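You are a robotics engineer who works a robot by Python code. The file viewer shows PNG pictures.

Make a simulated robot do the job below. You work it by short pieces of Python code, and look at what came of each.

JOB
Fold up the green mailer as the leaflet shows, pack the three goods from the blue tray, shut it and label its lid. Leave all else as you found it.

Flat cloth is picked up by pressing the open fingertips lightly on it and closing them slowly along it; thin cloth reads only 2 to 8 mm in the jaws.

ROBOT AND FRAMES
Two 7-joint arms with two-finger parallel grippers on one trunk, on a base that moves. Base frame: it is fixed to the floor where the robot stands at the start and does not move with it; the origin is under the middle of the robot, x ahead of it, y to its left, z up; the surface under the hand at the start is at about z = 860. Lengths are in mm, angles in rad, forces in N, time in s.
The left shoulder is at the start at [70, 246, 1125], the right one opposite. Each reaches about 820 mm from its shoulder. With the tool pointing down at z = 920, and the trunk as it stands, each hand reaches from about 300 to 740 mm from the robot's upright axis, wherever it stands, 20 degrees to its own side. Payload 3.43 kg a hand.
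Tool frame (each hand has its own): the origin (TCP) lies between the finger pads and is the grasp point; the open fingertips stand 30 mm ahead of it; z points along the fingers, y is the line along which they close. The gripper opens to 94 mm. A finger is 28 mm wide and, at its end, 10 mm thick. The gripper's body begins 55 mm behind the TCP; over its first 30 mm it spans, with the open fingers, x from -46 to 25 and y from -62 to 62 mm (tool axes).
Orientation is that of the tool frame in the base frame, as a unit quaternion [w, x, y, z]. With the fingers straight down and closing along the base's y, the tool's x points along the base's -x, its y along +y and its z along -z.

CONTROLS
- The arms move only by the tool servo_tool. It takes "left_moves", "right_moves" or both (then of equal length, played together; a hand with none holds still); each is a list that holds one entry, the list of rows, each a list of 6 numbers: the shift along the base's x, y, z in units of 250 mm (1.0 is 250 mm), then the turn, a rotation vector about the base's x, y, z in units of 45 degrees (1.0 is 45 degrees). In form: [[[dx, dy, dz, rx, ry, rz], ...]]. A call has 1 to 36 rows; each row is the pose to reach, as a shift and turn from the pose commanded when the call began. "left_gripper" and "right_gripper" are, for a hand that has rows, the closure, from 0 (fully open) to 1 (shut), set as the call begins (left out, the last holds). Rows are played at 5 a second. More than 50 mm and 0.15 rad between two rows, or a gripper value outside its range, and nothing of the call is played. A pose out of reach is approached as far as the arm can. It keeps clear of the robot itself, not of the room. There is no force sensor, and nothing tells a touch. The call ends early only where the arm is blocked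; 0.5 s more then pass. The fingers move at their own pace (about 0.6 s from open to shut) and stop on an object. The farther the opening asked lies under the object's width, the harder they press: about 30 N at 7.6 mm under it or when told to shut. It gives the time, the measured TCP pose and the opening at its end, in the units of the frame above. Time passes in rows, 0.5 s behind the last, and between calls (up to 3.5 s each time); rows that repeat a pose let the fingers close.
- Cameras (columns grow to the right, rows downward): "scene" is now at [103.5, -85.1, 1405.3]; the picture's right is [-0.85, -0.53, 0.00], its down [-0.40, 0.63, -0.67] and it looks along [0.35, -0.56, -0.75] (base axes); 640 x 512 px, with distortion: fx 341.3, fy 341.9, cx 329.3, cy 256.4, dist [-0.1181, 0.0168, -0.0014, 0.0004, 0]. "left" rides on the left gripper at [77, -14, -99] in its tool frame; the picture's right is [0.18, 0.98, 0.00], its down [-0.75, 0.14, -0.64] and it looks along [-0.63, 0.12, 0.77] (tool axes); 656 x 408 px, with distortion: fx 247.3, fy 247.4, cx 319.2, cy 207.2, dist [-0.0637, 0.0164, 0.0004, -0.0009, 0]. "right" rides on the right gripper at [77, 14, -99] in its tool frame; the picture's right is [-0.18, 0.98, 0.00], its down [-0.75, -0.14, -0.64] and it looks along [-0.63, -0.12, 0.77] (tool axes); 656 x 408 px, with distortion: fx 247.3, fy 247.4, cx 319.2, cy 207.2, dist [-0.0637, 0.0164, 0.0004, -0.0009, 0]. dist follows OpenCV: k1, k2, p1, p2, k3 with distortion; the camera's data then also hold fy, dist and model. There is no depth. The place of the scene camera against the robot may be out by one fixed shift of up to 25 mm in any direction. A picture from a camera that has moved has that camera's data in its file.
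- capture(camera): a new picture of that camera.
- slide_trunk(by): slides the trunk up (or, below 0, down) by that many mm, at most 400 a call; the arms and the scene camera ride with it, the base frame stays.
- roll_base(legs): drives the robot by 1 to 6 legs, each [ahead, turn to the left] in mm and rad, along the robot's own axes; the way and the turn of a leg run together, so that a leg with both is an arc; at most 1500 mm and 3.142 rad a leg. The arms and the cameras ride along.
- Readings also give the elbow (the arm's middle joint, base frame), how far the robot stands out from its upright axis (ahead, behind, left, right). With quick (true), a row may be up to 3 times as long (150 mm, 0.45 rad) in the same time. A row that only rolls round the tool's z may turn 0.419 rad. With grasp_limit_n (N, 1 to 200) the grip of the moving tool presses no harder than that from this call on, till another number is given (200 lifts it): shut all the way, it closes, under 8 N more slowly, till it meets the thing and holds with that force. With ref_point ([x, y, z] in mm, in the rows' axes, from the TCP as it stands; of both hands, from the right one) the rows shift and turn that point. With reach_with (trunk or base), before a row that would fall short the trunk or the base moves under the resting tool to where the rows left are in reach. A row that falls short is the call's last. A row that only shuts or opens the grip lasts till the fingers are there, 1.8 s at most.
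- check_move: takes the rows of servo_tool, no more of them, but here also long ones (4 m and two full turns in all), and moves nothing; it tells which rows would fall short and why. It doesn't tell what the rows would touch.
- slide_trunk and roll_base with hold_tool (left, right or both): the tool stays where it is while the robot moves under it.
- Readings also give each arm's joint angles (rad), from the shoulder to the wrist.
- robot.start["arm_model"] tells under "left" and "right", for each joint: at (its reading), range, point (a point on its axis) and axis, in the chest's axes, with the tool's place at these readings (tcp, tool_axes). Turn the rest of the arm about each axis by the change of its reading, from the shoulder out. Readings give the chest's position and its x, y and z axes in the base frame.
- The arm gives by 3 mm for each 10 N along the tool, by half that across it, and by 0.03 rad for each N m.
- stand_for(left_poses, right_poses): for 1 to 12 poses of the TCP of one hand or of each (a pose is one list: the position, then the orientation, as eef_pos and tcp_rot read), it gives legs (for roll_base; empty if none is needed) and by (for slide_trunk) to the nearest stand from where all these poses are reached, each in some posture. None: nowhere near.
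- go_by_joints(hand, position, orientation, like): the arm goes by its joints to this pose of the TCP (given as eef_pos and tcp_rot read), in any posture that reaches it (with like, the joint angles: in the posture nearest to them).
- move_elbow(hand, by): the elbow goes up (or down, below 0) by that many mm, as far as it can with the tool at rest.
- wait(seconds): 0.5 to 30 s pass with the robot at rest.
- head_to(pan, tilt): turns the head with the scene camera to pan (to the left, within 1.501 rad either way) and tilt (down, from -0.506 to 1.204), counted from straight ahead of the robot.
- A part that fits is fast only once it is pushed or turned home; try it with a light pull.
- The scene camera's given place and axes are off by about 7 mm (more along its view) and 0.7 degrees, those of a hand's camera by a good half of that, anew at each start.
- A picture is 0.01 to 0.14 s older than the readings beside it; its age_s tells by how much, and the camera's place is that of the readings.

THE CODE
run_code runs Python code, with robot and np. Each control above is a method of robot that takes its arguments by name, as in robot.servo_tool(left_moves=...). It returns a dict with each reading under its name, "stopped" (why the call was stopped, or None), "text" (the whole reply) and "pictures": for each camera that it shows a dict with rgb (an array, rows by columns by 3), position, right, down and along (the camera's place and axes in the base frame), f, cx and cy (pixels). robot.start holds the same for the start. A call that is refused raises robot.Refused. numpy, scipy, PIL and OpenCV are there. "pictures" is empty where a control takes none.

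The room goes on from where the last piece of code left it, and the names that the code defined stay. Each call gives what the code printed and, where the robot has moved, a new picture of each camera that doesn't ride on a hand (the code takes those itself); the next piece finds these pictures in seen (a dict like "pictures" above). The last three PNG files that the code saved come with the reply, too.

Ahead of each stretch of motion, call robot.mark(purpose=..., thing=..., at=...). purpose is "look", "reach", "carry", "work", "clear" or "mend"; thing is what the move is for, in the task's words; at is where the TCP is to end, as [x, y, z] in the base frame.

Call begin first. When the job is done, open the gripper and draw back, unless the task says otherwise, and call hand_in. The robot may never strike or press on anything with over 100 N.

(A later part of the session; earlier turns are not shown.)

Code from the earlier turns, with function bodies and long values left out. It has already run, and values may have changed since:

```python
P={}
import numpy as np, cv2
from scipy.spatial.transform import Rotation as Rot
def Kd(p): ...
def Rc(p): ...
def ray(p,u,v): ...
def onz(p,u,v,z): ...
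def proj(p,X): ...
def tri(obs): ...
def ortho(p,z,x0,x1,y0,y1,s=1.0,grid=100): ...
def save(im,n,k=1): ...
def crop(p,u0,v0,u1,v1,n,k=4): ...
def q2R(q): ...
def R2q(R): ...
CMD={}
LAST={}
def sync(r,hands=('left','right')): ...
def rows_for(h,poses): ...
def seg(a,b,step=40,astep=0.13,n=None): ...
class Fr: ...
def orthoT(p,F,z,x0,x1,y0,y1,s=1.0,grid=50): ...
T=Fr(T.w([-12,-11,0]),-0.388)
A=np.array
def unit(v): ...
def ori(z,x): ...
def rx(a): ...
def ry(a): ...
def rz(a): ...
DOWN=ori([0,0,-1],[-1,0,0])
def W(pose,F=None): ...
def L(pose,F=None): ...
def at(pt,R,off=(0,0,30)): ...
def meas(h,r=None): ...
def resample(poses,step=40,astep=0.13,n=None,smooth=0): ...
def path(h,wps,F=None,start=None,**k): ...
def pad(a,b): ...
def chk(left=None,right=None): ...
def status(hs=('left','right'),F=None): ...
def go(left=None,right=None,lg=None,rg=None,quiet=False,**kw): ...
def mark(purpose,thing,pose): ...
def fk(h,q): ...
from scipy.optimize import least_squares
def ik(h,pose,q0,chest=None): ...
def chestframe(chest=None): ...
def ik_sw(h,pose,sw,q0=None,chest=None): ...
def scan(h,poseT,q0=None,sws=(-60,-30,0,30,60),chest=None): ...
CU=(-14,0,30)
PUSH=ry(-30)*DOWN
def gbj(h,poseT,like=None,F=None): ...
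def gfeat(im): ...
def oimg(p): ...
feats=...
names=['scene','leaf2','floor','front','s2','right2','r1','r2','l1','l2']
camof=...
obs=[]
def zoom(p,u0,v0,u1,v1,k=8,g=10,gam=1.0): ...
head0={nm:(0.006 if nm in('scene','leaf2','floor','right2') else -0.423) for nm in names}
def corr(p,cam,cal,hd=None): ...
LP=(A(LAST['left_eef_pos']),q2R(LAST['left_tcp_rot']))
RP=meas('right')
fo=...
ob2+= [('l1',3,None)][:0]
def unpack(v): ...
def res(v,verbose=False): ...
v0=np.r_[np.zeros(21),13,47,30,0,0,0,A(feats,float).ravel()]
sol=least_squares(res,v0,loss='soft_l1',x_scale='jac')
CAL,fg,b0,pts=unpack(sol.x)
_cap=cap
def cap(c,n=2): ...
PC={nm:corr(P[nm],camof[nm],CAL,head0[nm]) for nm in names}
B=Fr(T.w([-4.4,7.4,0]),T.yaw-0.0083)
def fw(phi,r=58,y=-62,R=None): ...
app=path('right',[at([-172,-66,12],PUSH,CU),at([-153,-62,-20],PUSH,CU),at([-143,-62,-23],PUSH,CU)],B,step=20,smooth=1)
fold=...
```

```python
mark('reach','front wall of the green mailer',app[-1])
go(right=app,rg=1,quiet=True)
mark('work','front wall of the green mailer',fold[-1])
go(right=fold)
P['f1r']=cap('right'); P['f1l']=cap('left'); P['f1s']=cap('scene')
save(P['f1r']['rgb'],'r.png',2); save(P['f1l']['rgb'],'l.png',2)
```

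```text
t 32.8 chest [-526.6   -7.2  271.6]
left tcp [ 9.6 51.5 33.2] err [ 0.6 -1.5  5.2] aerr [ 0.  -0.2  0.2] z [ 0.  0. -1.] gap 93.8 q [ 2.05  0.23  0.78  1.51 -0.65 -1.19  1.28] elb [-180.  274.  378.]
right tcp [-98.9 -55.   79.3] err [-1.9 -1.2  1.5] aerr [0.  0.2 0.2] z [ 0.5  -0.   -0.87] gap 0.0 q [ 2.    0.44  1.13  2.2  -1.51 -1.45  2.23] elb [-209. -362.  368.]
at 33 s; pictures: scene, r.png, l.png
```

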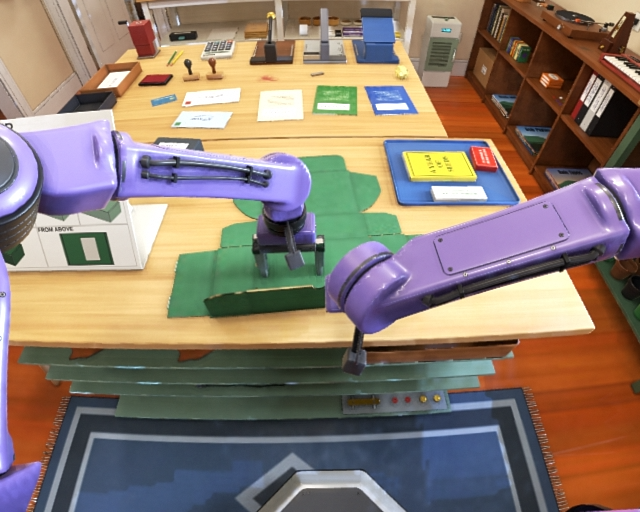

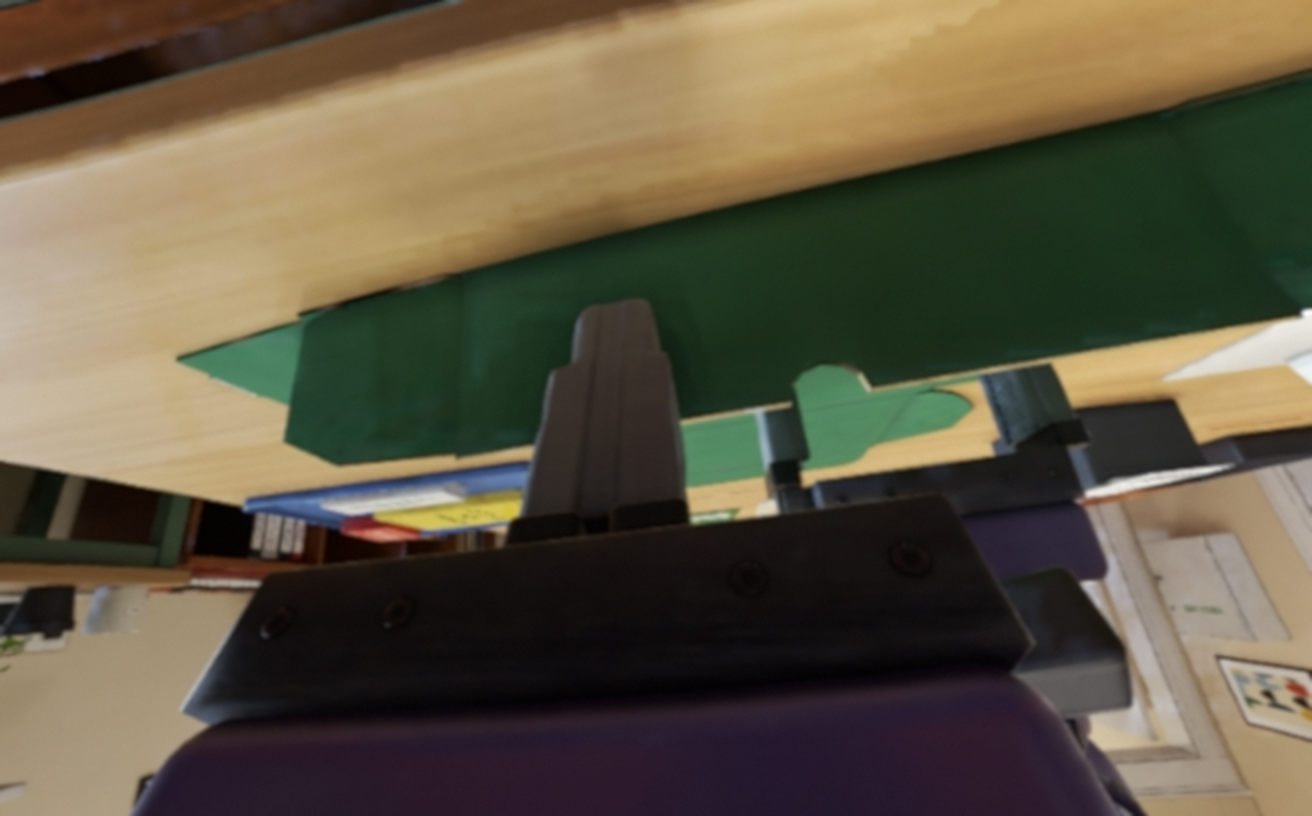

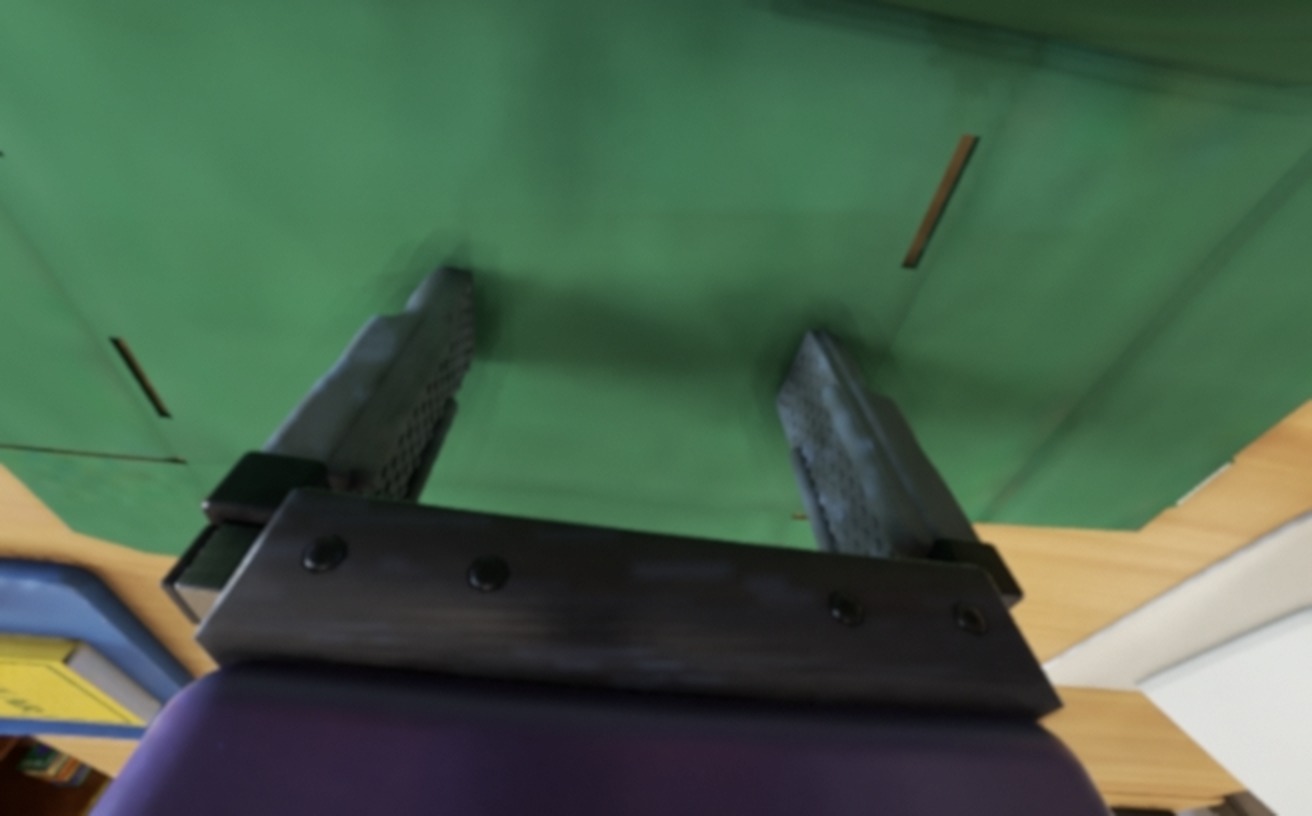

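```python
ZC=2.5
DEF=dict(x=-4.4,y=7.4,yaw=-0.48,z=0,pitch=0,roll=0,f=0,b=0,efl=0,efr=0,ebl=0,ebr=0,sl=0,sr=0,il=0,ir=0,lid=0,dl=0,dr=0,tk=0)
def H4(R=None,t=(0,0,0)):
    M=np.eye(4); M[:3,3]=t
    if R is not None: M[:3,:3]=R.as_matrix()
    return M
def frames(s):
    F={}; F['base']=H4(rz(s['yaw'])*ry(s['pitch'])*rx(s['roll']),(s['x'],s['y'],ZC+s['z']))
    F['f']=F['base']@H4(ry(s['f']),(-79,0,0)); F['b']=F['base']@H4(ry(-s['b']),(79,0,0))
    F['lid']=F['b']@H4(ry(-s['lid']),(74,0,0)); F['tk']=F['lid']@H4(ry(-s['tk']),(154,0,0))
    for k,g in (('l',1),('r',-1)):
        F['ef'+k]=F['f']@H4(rx(g*s['ef'+k]),(0,g*117,0)); F['eb'+k]=F['b']@H4(rx(g*s['eb'+k]),(0,g*117,0))
        F['s'+k]=F['base']@H4(rx(g*s['s'+k]),(0,g*119,0)); F['g'+k]=F['s'+k]@H4(rx(g*s['i'+k]/2),(0,g*76,0)); F['i'+k]=F['g'+k]@H4(rx(g*s['i'+k]/2),(0,g*5.5,0))
        F['d'+k]=F['lid']@H4(rx(g*s['d'+k]),(0,g*109,0))
    return F
POLY={'base':[(-79,-119),(-79,119),(79,119),(79,-119)],'f':[(0,-117),(-74,-117),(-74,-10),(-67,-7),(-64,0),(-67,7),(-74,10),(-74,117),(0,117)],'b':[(0,-117),(74,-117),(74,117),(0,117)],
 'lid':[(0,-109),(154,-109),(154,109),(0,109)],'tk':[(0,-104),(50,-104),(63,-99),(68,-86),(68,86),(63,99),(50,104),(0,104)]}
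for k,g in (('l',1),('r',-1)):
    POLY['ef'+k]=[(-3,0),(-3,g*74),(-57,g*74),(-69,g*52),(-72,0)]; POLY['eb'+k]=[(3,0),(3,g*74),(57,g*74),(69,g*52),(72,0)]
    POLY['s'+k]=[(-80,0),(-80,g*76),(80,g*76),(80,0)]; POLY['g'+k]=[(-76,0),(-76,g*5.5),(76,g*5.5),(76,0)]
    POLY['i'+k]=[(-76,0),(-73,g*74),(-57,g*74),(-55,g*79),(-29,g*79),(-27,g*74),(27,g*74),(29,g*79),(55,g*79),(57,g*74),(73,g*74),(76,0)]
    POLY['d'+k]=[(1,0),(5,g*13),(17,g*32),(42,g*53),(66,g*66),(124,g*66),(146,0)]
def mp(s,panel,pt,F=None):
    F=F or frames(s); pt=list(pt)+[0]*(3-len(pt)); return (F[panel]@np.r_[pt,1])[:3]
def overlay(p,s,k=2,box=None,gam=1.0,only=None):
    h,w=p['rgb'].shape[:2]; u0,v0,u1,v1=box or (0,0,w,h)
    im=p['rgb'][v0:v1,u0:u1]
    if gam!=1: im=(255*(im/255.)**gam).astype(np.uint8)
    im=cv2.resize(im,None,fx=k,fy=k,interpolation=cv2.INTER_CUBIC); F=frames(s)
    polys=list(POLY.items())+[('base',[(x-16.5,y-2),(x+16.5,y-2),(x+16.5,y+2),(x-16.5,y+2)]) for x in(-42,42) for y in(-113.7,113.7)]
    for nm,pl in polys:
        if only and nm not in only: continue
        X=A([mp(s,nm,q,F) for q in pl]); X=np.vstack([X,X[:1]])
        Z=np.vstack([np.linspace(a,b,8) for a,b in zip(X[:-1],X[1:])]); uv=(proj(p,T.w(Z))-[u0,v0]+0.5)*k-0.5
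        for a,b in zip(uv[:-1],uv[1:]):
            if np.isfinite(a).all() and np.isfinite(b).all(): cv2.line(im,tuple(int(v*16) for v in a),tuple(int(v*16) for v in b),(255,60,60) if nm[0] in 'ed' else (255,255,0),1,cv2.LINE_AA,4)
    return im
def fit(s,free,obs):
    "obs: (picture, panel, point, (u,v))"
    def f(v):
        t=dict(s); t.update(zip(free,v)); F=frames(t)
        return np.r_[np.concatenate([proj(p,T.w(mp(t,pn,pt,F)))-uv for p,pn,pt,uv in obs]),0.005*(v-[s[k] for k in free])]
    r=least_squares(f,[float(s[k]) for k in free]); t=dict(s); t.update(zip(free,map(float,r.x)))
    print({k:round(t[k],1) for k in free},'res',r.fun[:-len(free)].round(1)); return t
def h2(u,v): return (u/2-.25,v/2-.25)
st=dict(DEF); st['f']=100
st=fit(st,['x','y','yaw','f'],[(P['f1l'],'base',(-58.5,113.7,1),h2(971,135)),(P['f1l'],'base',(-25.5,113.7,1),h2(909,267)),(P['f1l'],'base',(25.5,-113.7,1),h2(116,337)),(P['f1l'],'base',(58.5,-113.7,1),h2(166,416)),
 (P['f1r'],'f',(-74,-117),h2(456,457)),(P['f1r'],'f',(-74,-10),h2(794,402)),(P['f1r'],'f',(-74,10),h2(872,388)),(P['f1r'],'efr',(-57,-74),h2(285,440))])
save(overlay(P['f1s'],st,4,(140,140,480,360)),'s.png'); save(overlay(P['f1r'],st,gam=0.7),'r.png')
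```

```text
{'x': 6.8, 'y': 6.2, 'yaw': 3.6, 'f': 85.7} res [ 1.3 -0.  -0.2  0.8  0.4 -0.5  1.   0.6 -1.3  1.2  1.4  0.5 -0.8  1.5
 -2.1  2.3]
at 33 s; pictures: s.png, r.png
```

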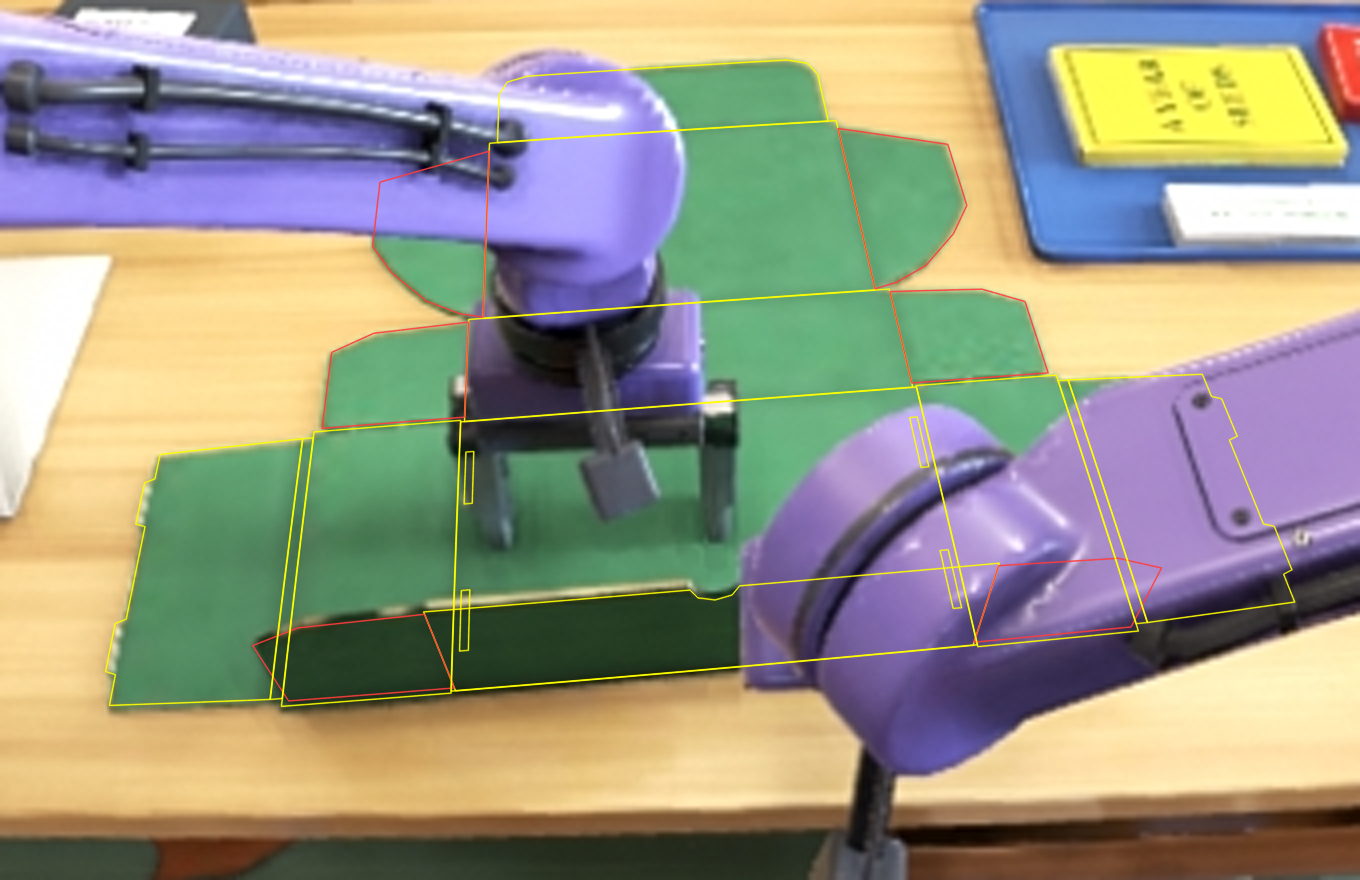

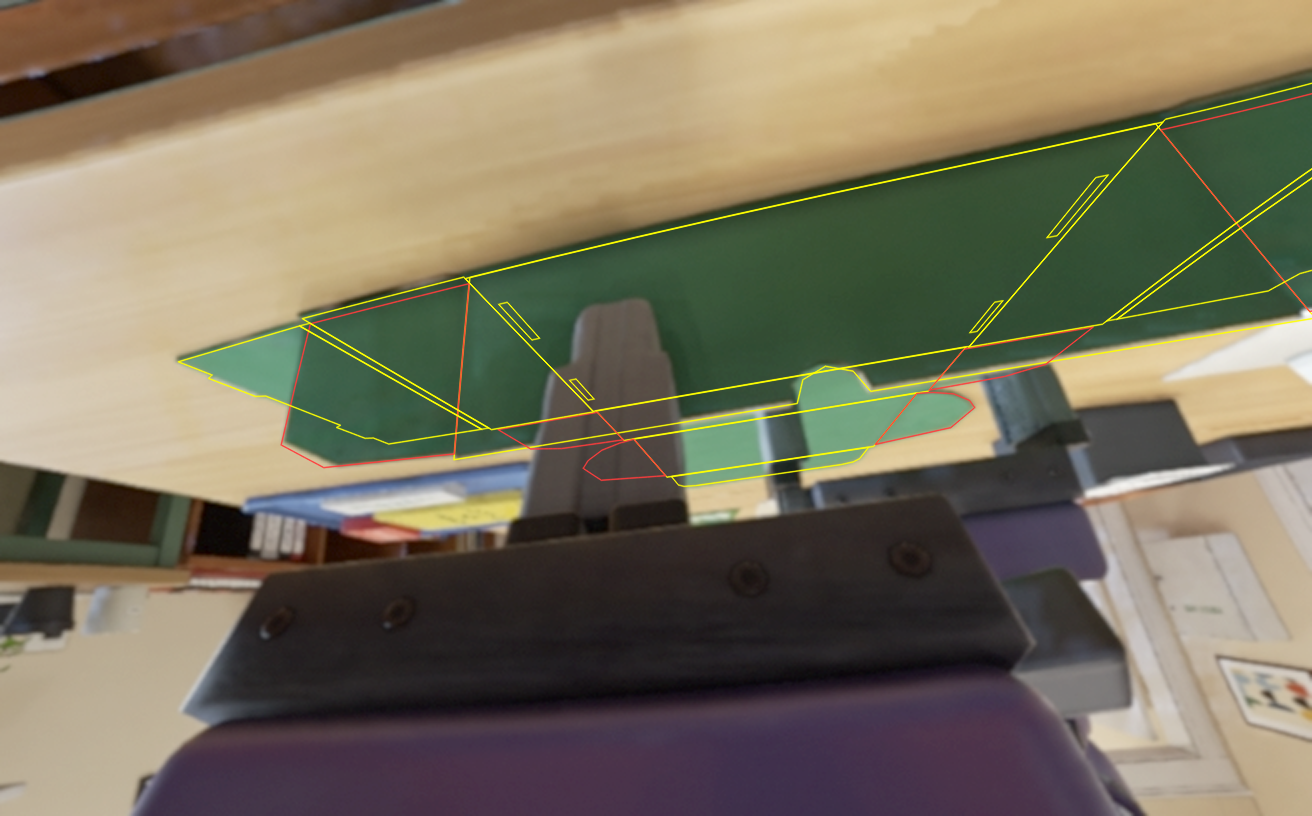

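```python
def Bf(s): return Fr(T.w([s['x'],s['y'],0]),T.yaw+np.radians(s['yaw']))
B=Bf(st)
c=L(CMD['right'],B); print(c[0]+c[1].apply(CU))
rp=path('right',[(c[0]+[-22,0,-3],c[1]),(c[0]+[-45,0,-8],c[1])],B,step=15)
mark('work','front wall of the green mailer',rp[-1])
go(right=rp)
P['f2r']=cap('right'); P['f2l']=cap('left'); P['f2s']=cap('scene')
save(P['f2r']['rgb'],'r.png',2); save(overlay(P['f2s'],st,4,(140,140,480,360)),'s.png')
```

```text
[-80.331014   -55.24273472  58.77715212]
t 34.1 chest [-526.3   -7.1  271.9]
left tcp [ 9.6 51.5 33.2] err [ 0.6 -1.5  5.2] aerr [ 0.  -0.2  0.2] z [ 0.  0. -1.] gap 93.8 q [ 2.05  0.23  0.78  1.51 -0.65 -1.19  1.28] elb [-180.  274.  378.]
right tcp [-142.6  -58.5   70. ] err [-0.7 -1.8  0.2] aerr [ 0.  -0.1  0. ] z [ 0.5  -0.   -0.86] gap 0.0 q [ 2.03  0.42  1.11  2.33 -1.54 -1.49  2.39] elb [-211. -360.  377.]
at 34 s; pictures: scene, r.png, s.png
```

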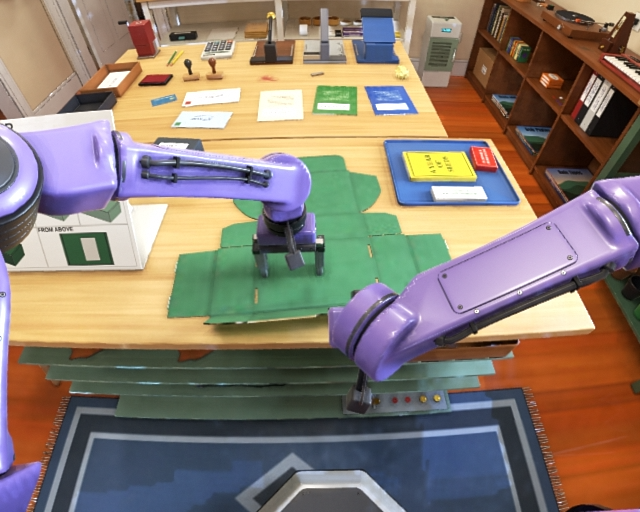

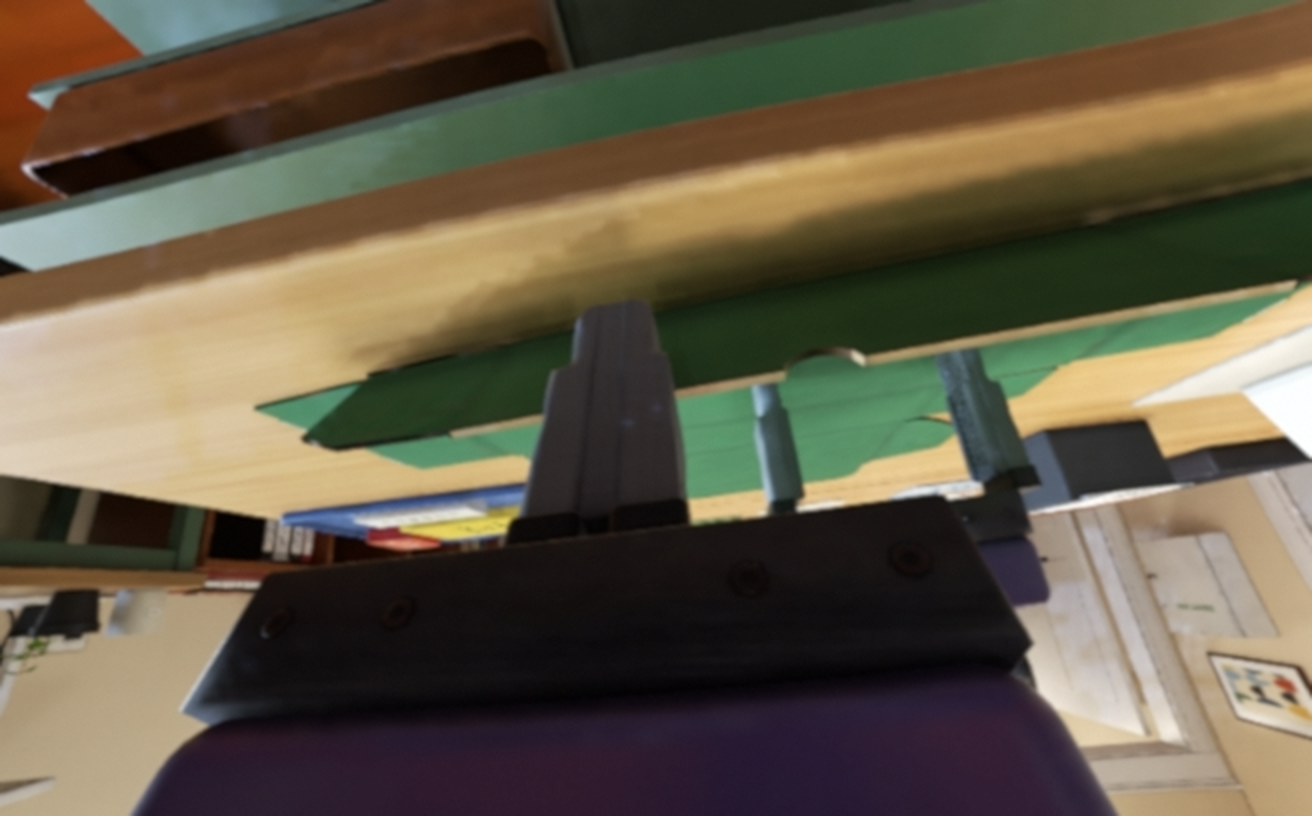

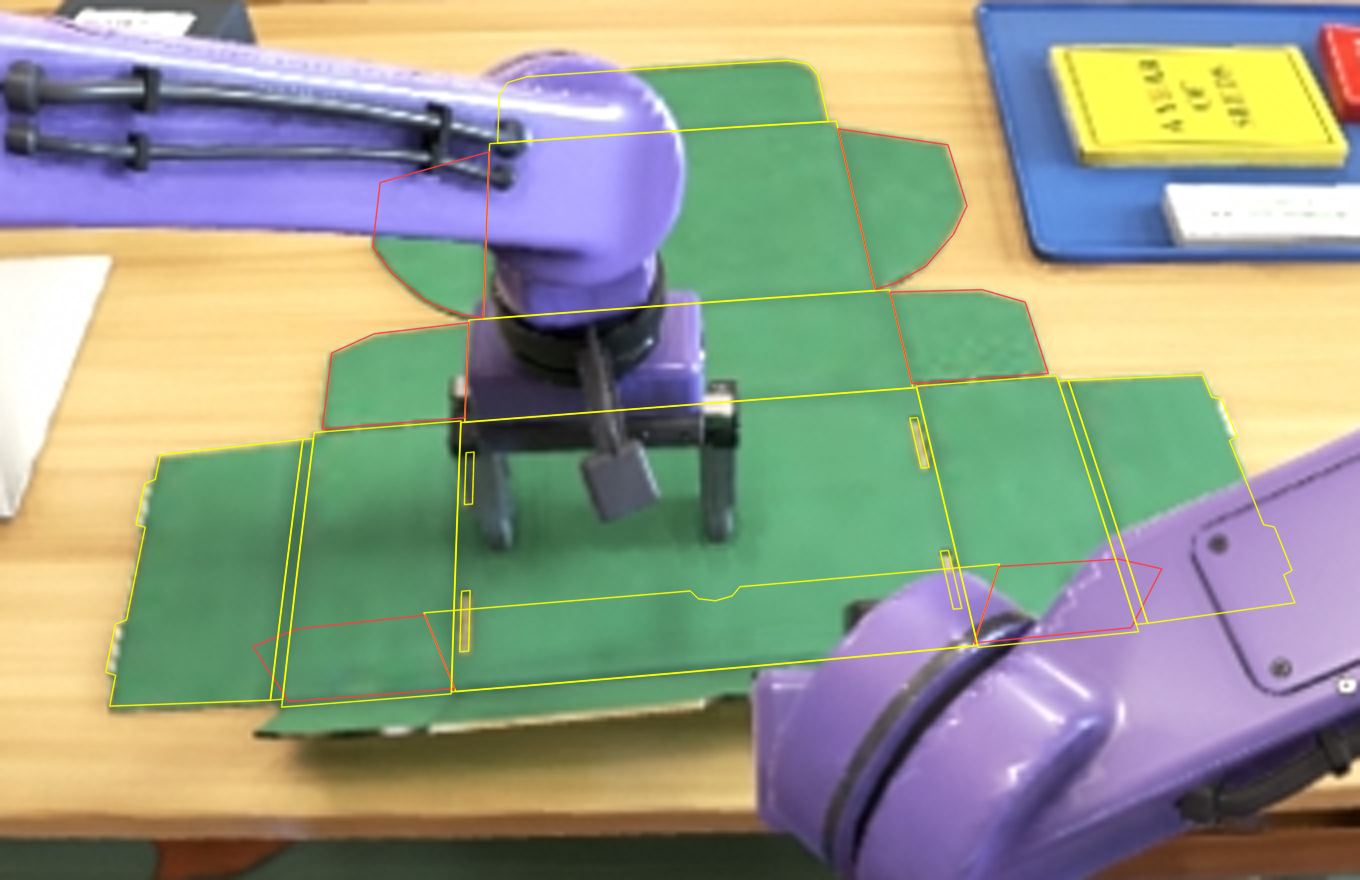

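```python
st=fit(st,['f'],[(P['f2r'],'f',(-74,-117),h2(453,434)),(P['f2r'],'f',(-74,-10),h2(786,374)),(P['f2r'],'f',(-74,10),h2(866,360)),(P['f2r'],'efr',(-57,-74),h2(303,440))])
c=L(CMD['right'],B)
rp=path('right',[(c[0]+[-28,0,-20],c[1])],B,step=15)
mark('work','front wall of the green mailer',rp[-1])
go(right=rp)
P['f3r']=cap('right'); P['f3s']=cap('scene')
save(overlay(P['f3r'],st,only=['f','efl','efr']),'r.png')
```

```text
{'f': 48.4} res [ 0.6 -0.9  0.7 -0.3 -3.7  0.5  1.5 -0.4]
t 35.2 chest [-526.2   -7.   271.9]
left tcp [ 9.6 51.5 33.2] err [ 0.6 -1.5  5.2] aerr [ 0.  -0.2  0.2] z [ 0.  0. -1.] gap 93.8 q [ 2.05  0.23  0.78  1.51 -0.65 -1.19  1.28] elb [-180.  274.  378.]
right tcp [-170.5  -58.1   49.8] err [-0.7  0.3  0. ] aerr [ 0.  -0.1  0. ] z [ 0.5  -0.   -0.86] gap 0.0 q [ 2.02  0.38  1.06  2.4  -1.6  -1.5   2.52] elb [-208. -343.  374.]
at 35 s; pictures: scene, r.png
```

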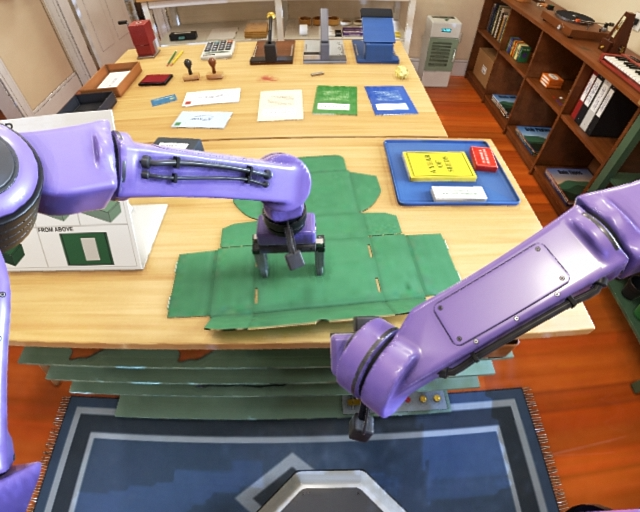

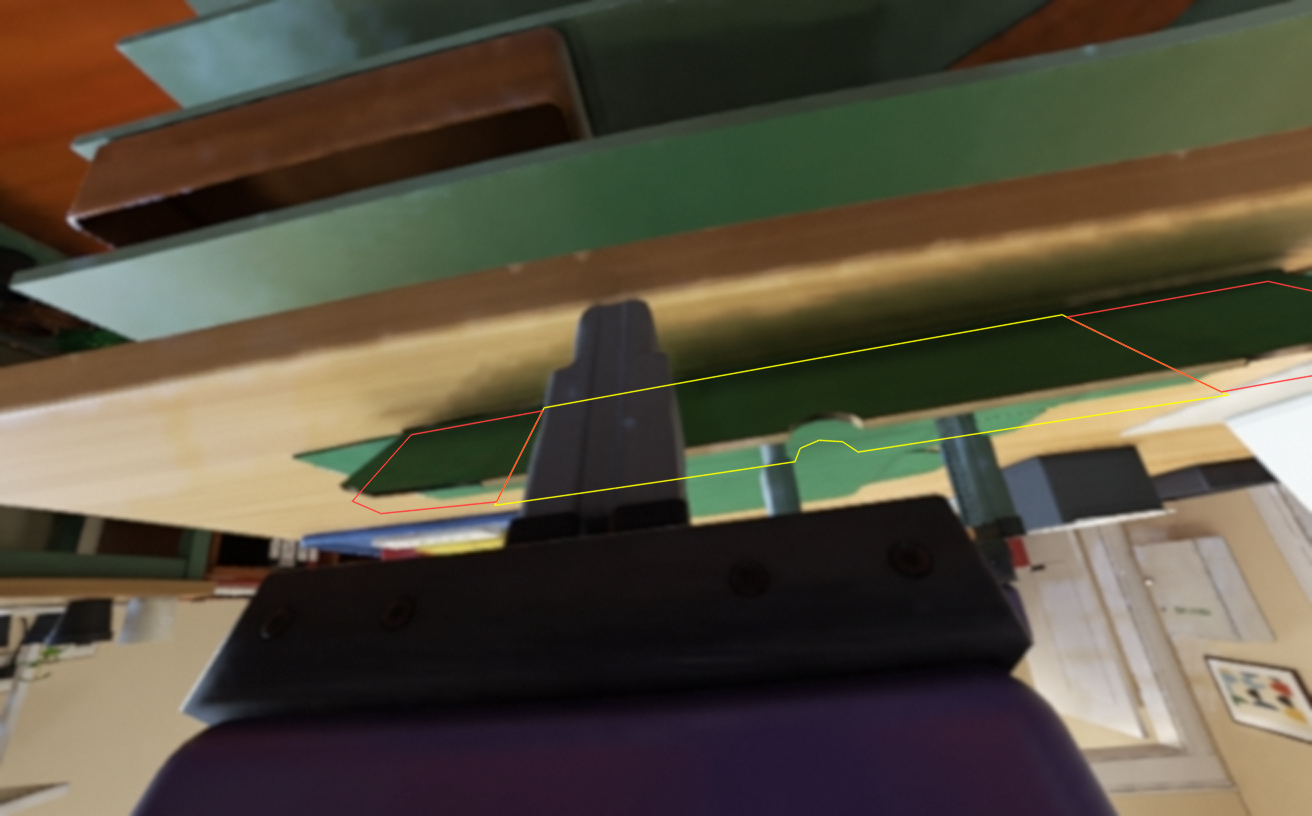

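```python
st=fit(st,['f'],[(P['f3r'],'f',(-74,-10),h2(787,431)),(P['f3r'],'f',(-74,10),h2(862,421)),(P['f3r'],'efr',(-57,-74),h2(343,485))])
save(overlay(P['f3s'],st,4,(140,140,480,360)),'s.png'); save(zoom(P['f3r'],130,130,656,270,2.5,g=20,gam=0.55),'r.png')
```

```text
{'f': 39.8} res [ 2.1  0.2 -3.   0.  -0.2 -0.4]
at 35 s; pictures: s.png, r.png
```

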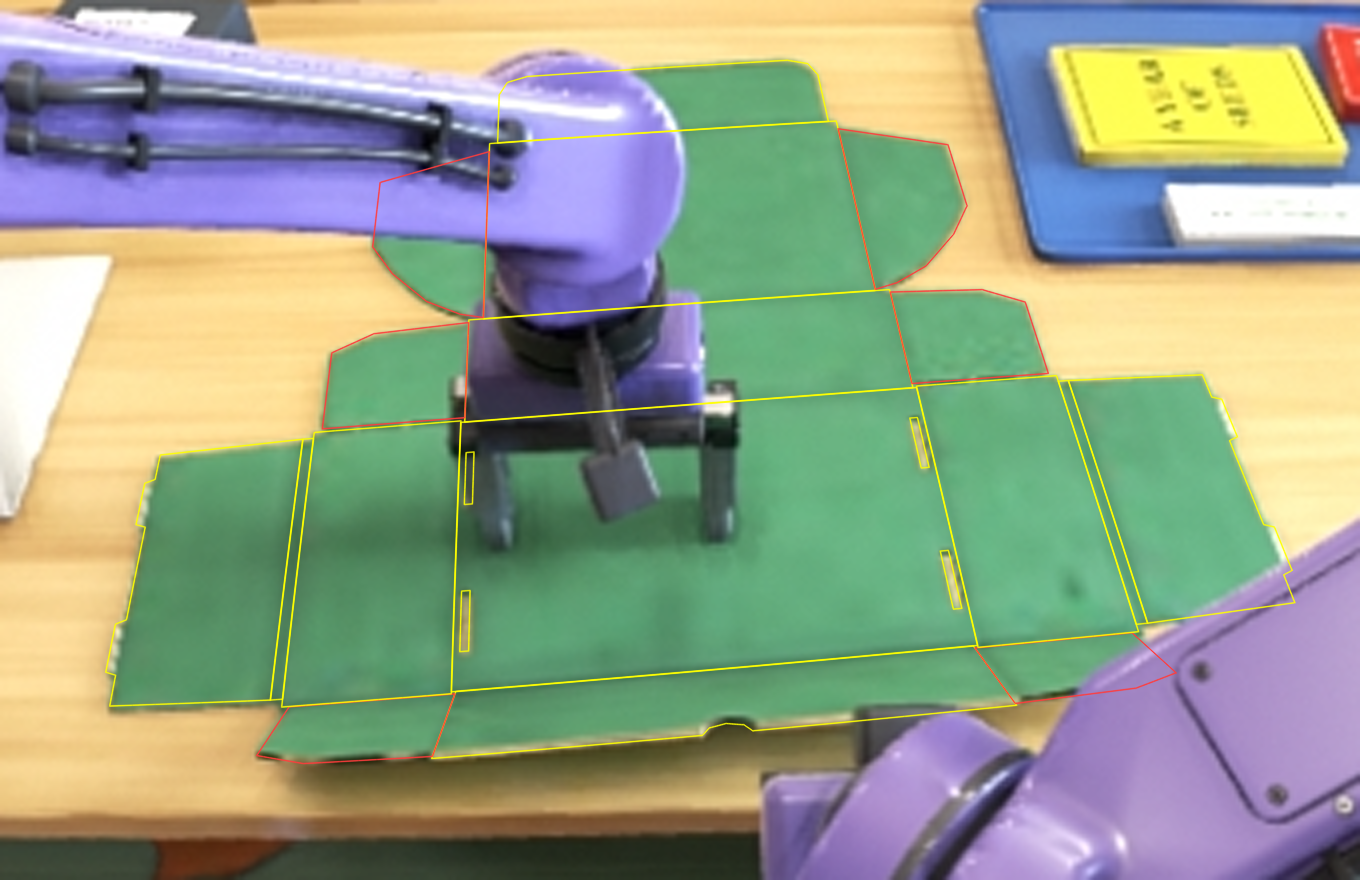

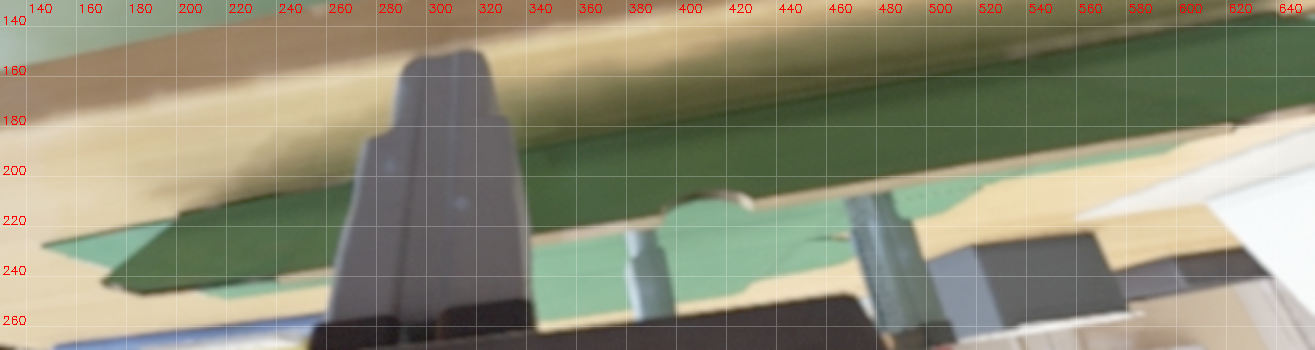

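```python
PUSHB=L(CMD['right'],B)[1]
fold=path('right',[at([-135,-55,36],PUSHB,CU)]+[fw(p,r,-55,PUSHB) for p,r in [(45,62),(60,63),(75,63),(90,63),(105,63),(120,63),(136,63)]],B,step=11)
lp=[W(at([9,53,z],DOWN)) for z in (-5,-8)]
chk(lp,fold)
mark('work','front wall of the green mailer',fold[-1])
go(lp,fold)
P['f4r']=cap('right'); P['f4l']=cap('left'); P['f4s']=cap('scene')
st['f']=135
save(overlay(P['f4r'],st,gam=0.7,only=['f','efl','efr']),'r.png'); save(overlay(P['f4l'],st),'l.png'); save(overlay(P['f4s'],st,4,(140,140,480,360)),'s.png')
```

```text
every row is in reach
t 38.2 chest [-528.2   -6.5  271.1]
left tcp [ 9.6 51.5 33.1] err [ 0.6 -1.5 11.1] aerr [ 0.1 -0.3  0.3] z [ 0.01  0.   -1.  ] gap 93.8 q [ 2.04  0.22  0.78  1.5  -0.64 -1.19  1.27] elb [-181.  275.  376.]
right tcp [-52.5 -50.5  68.1] err [-2.1  0.1  2.9] aerr [0.  0.  0.3] z [ 0.5  -0.   -0.87] gap 0.0 q [ 1.94  0.42  1.11  2.04 -1.56 -1.38  2.09] elb [-207. -357.  353.]
at 38 s; pictures: scene, r.png, l.png, s.png
```

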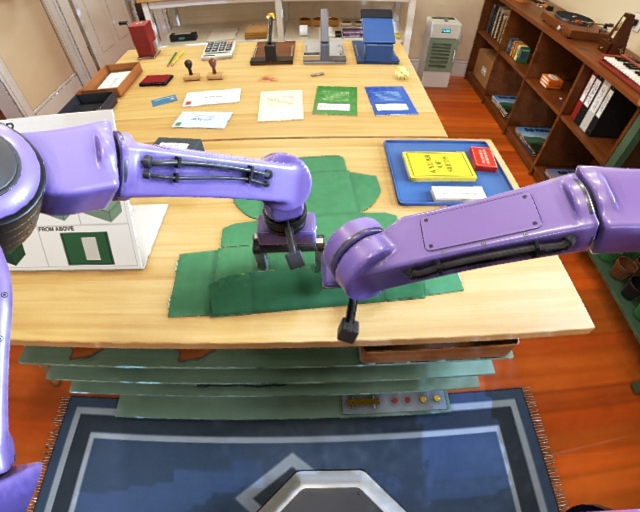

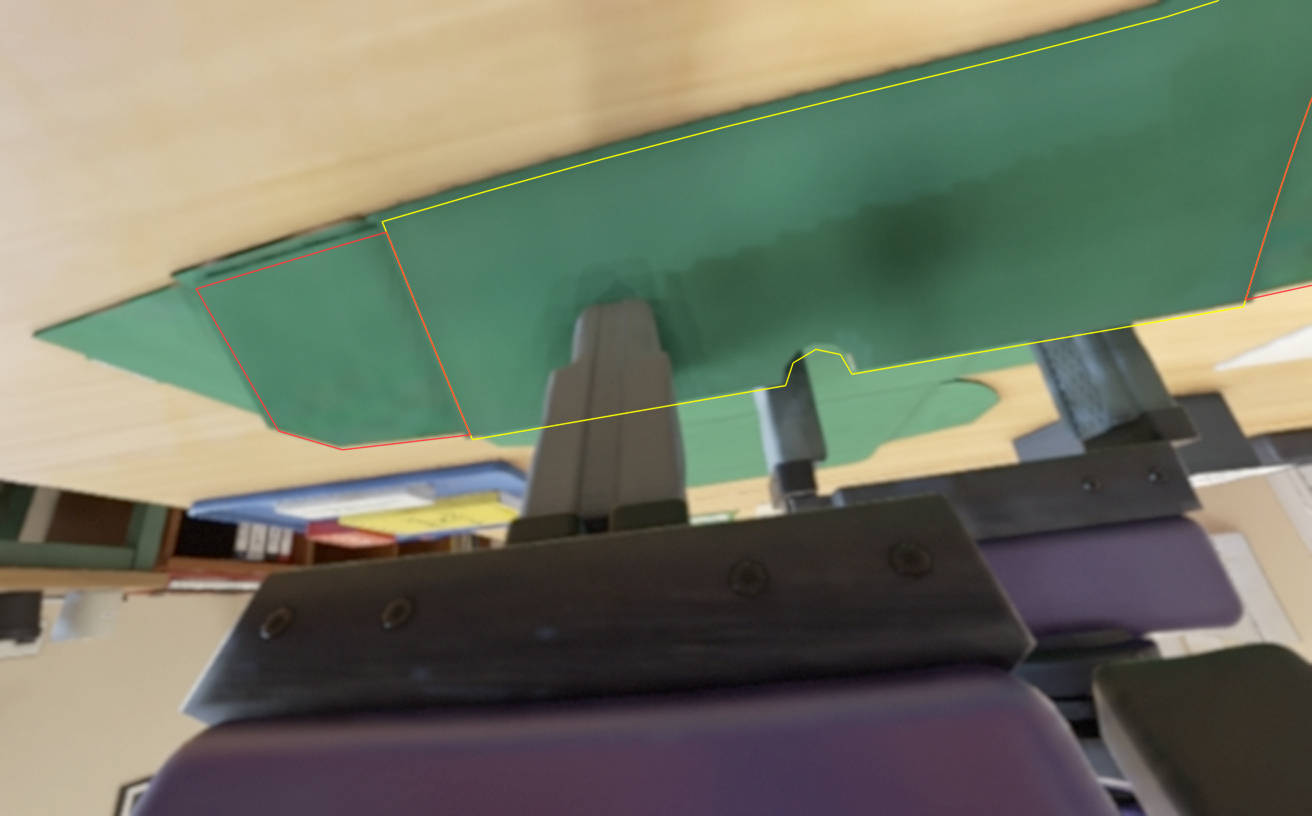

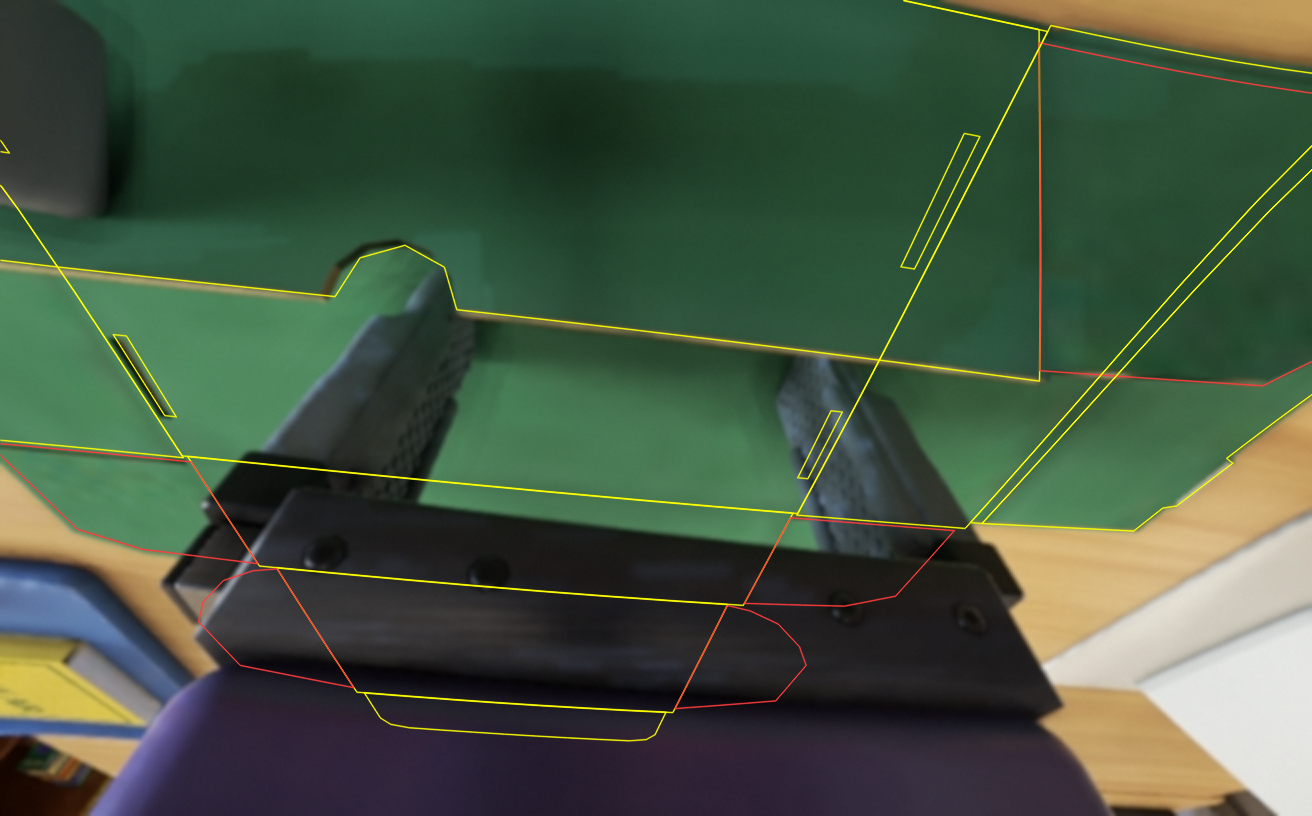

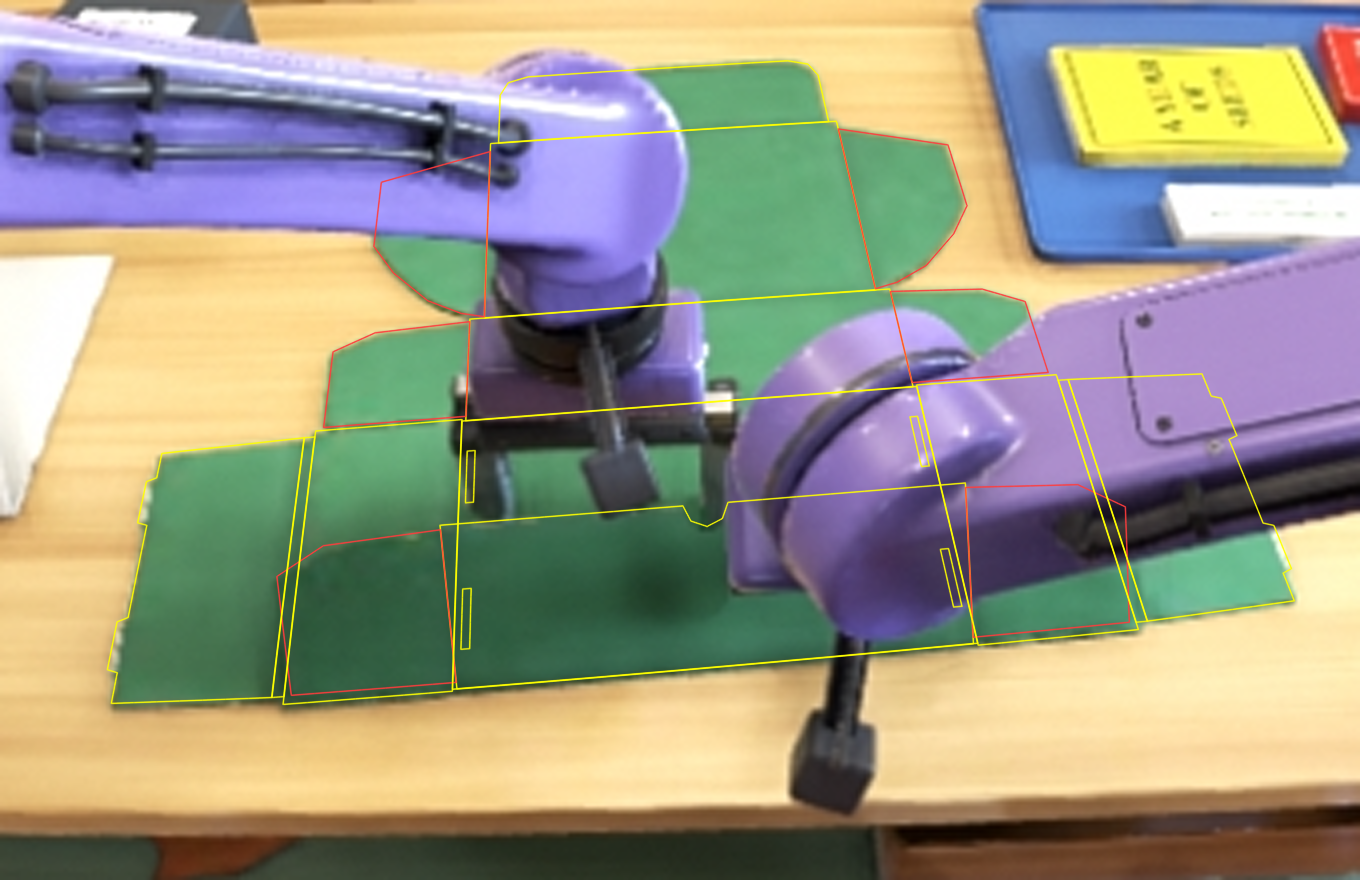

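```python
rp=path('right',[fw(p,63,-55,PUSHB) for p in (120,105,90,75,60)],B,step=18)
mark('work','front wall of the green mailer',rp[-1])
go(right=rp)
P['f5r']=cap('right'); P['f5l']=cap('left'); P['f5s']=cap('scene')
st['f']=85
save(overlay(P['f5r'],st,gam=0.7,only=['f','efl','efr']),'r.png'); save(overlay(P['f5s'],st,4,(140,140,480,360)),'s.png')
```

```text
t 40.5 chest [-527.9   -6.5  271. ]
left tcp [ 9.6 51.5 33.1] err [ 0.6 -1.5 11.1] aerr [ 0.  -0.2  0.3] z [ 0.  0. -1.] gap 93.8 q [ 2.04  0.22  0.78  1.5  -0.64 -1.19  1.27] elb [-181.  275.  376.]
right tcp [-127.   -55.7   75.7] err [ 0.1 -0.2 -0.3] aerr [-0.  -0.1  0.1] z [ 0.5  -0.   -0.86] gap 0.0 q [ 2.02  0.44  1.12  2.28 -1.53 -1.48  2.33] elb [-212. -361.  372.]
at 40 s; pictures: scene, r.png, s.png
```

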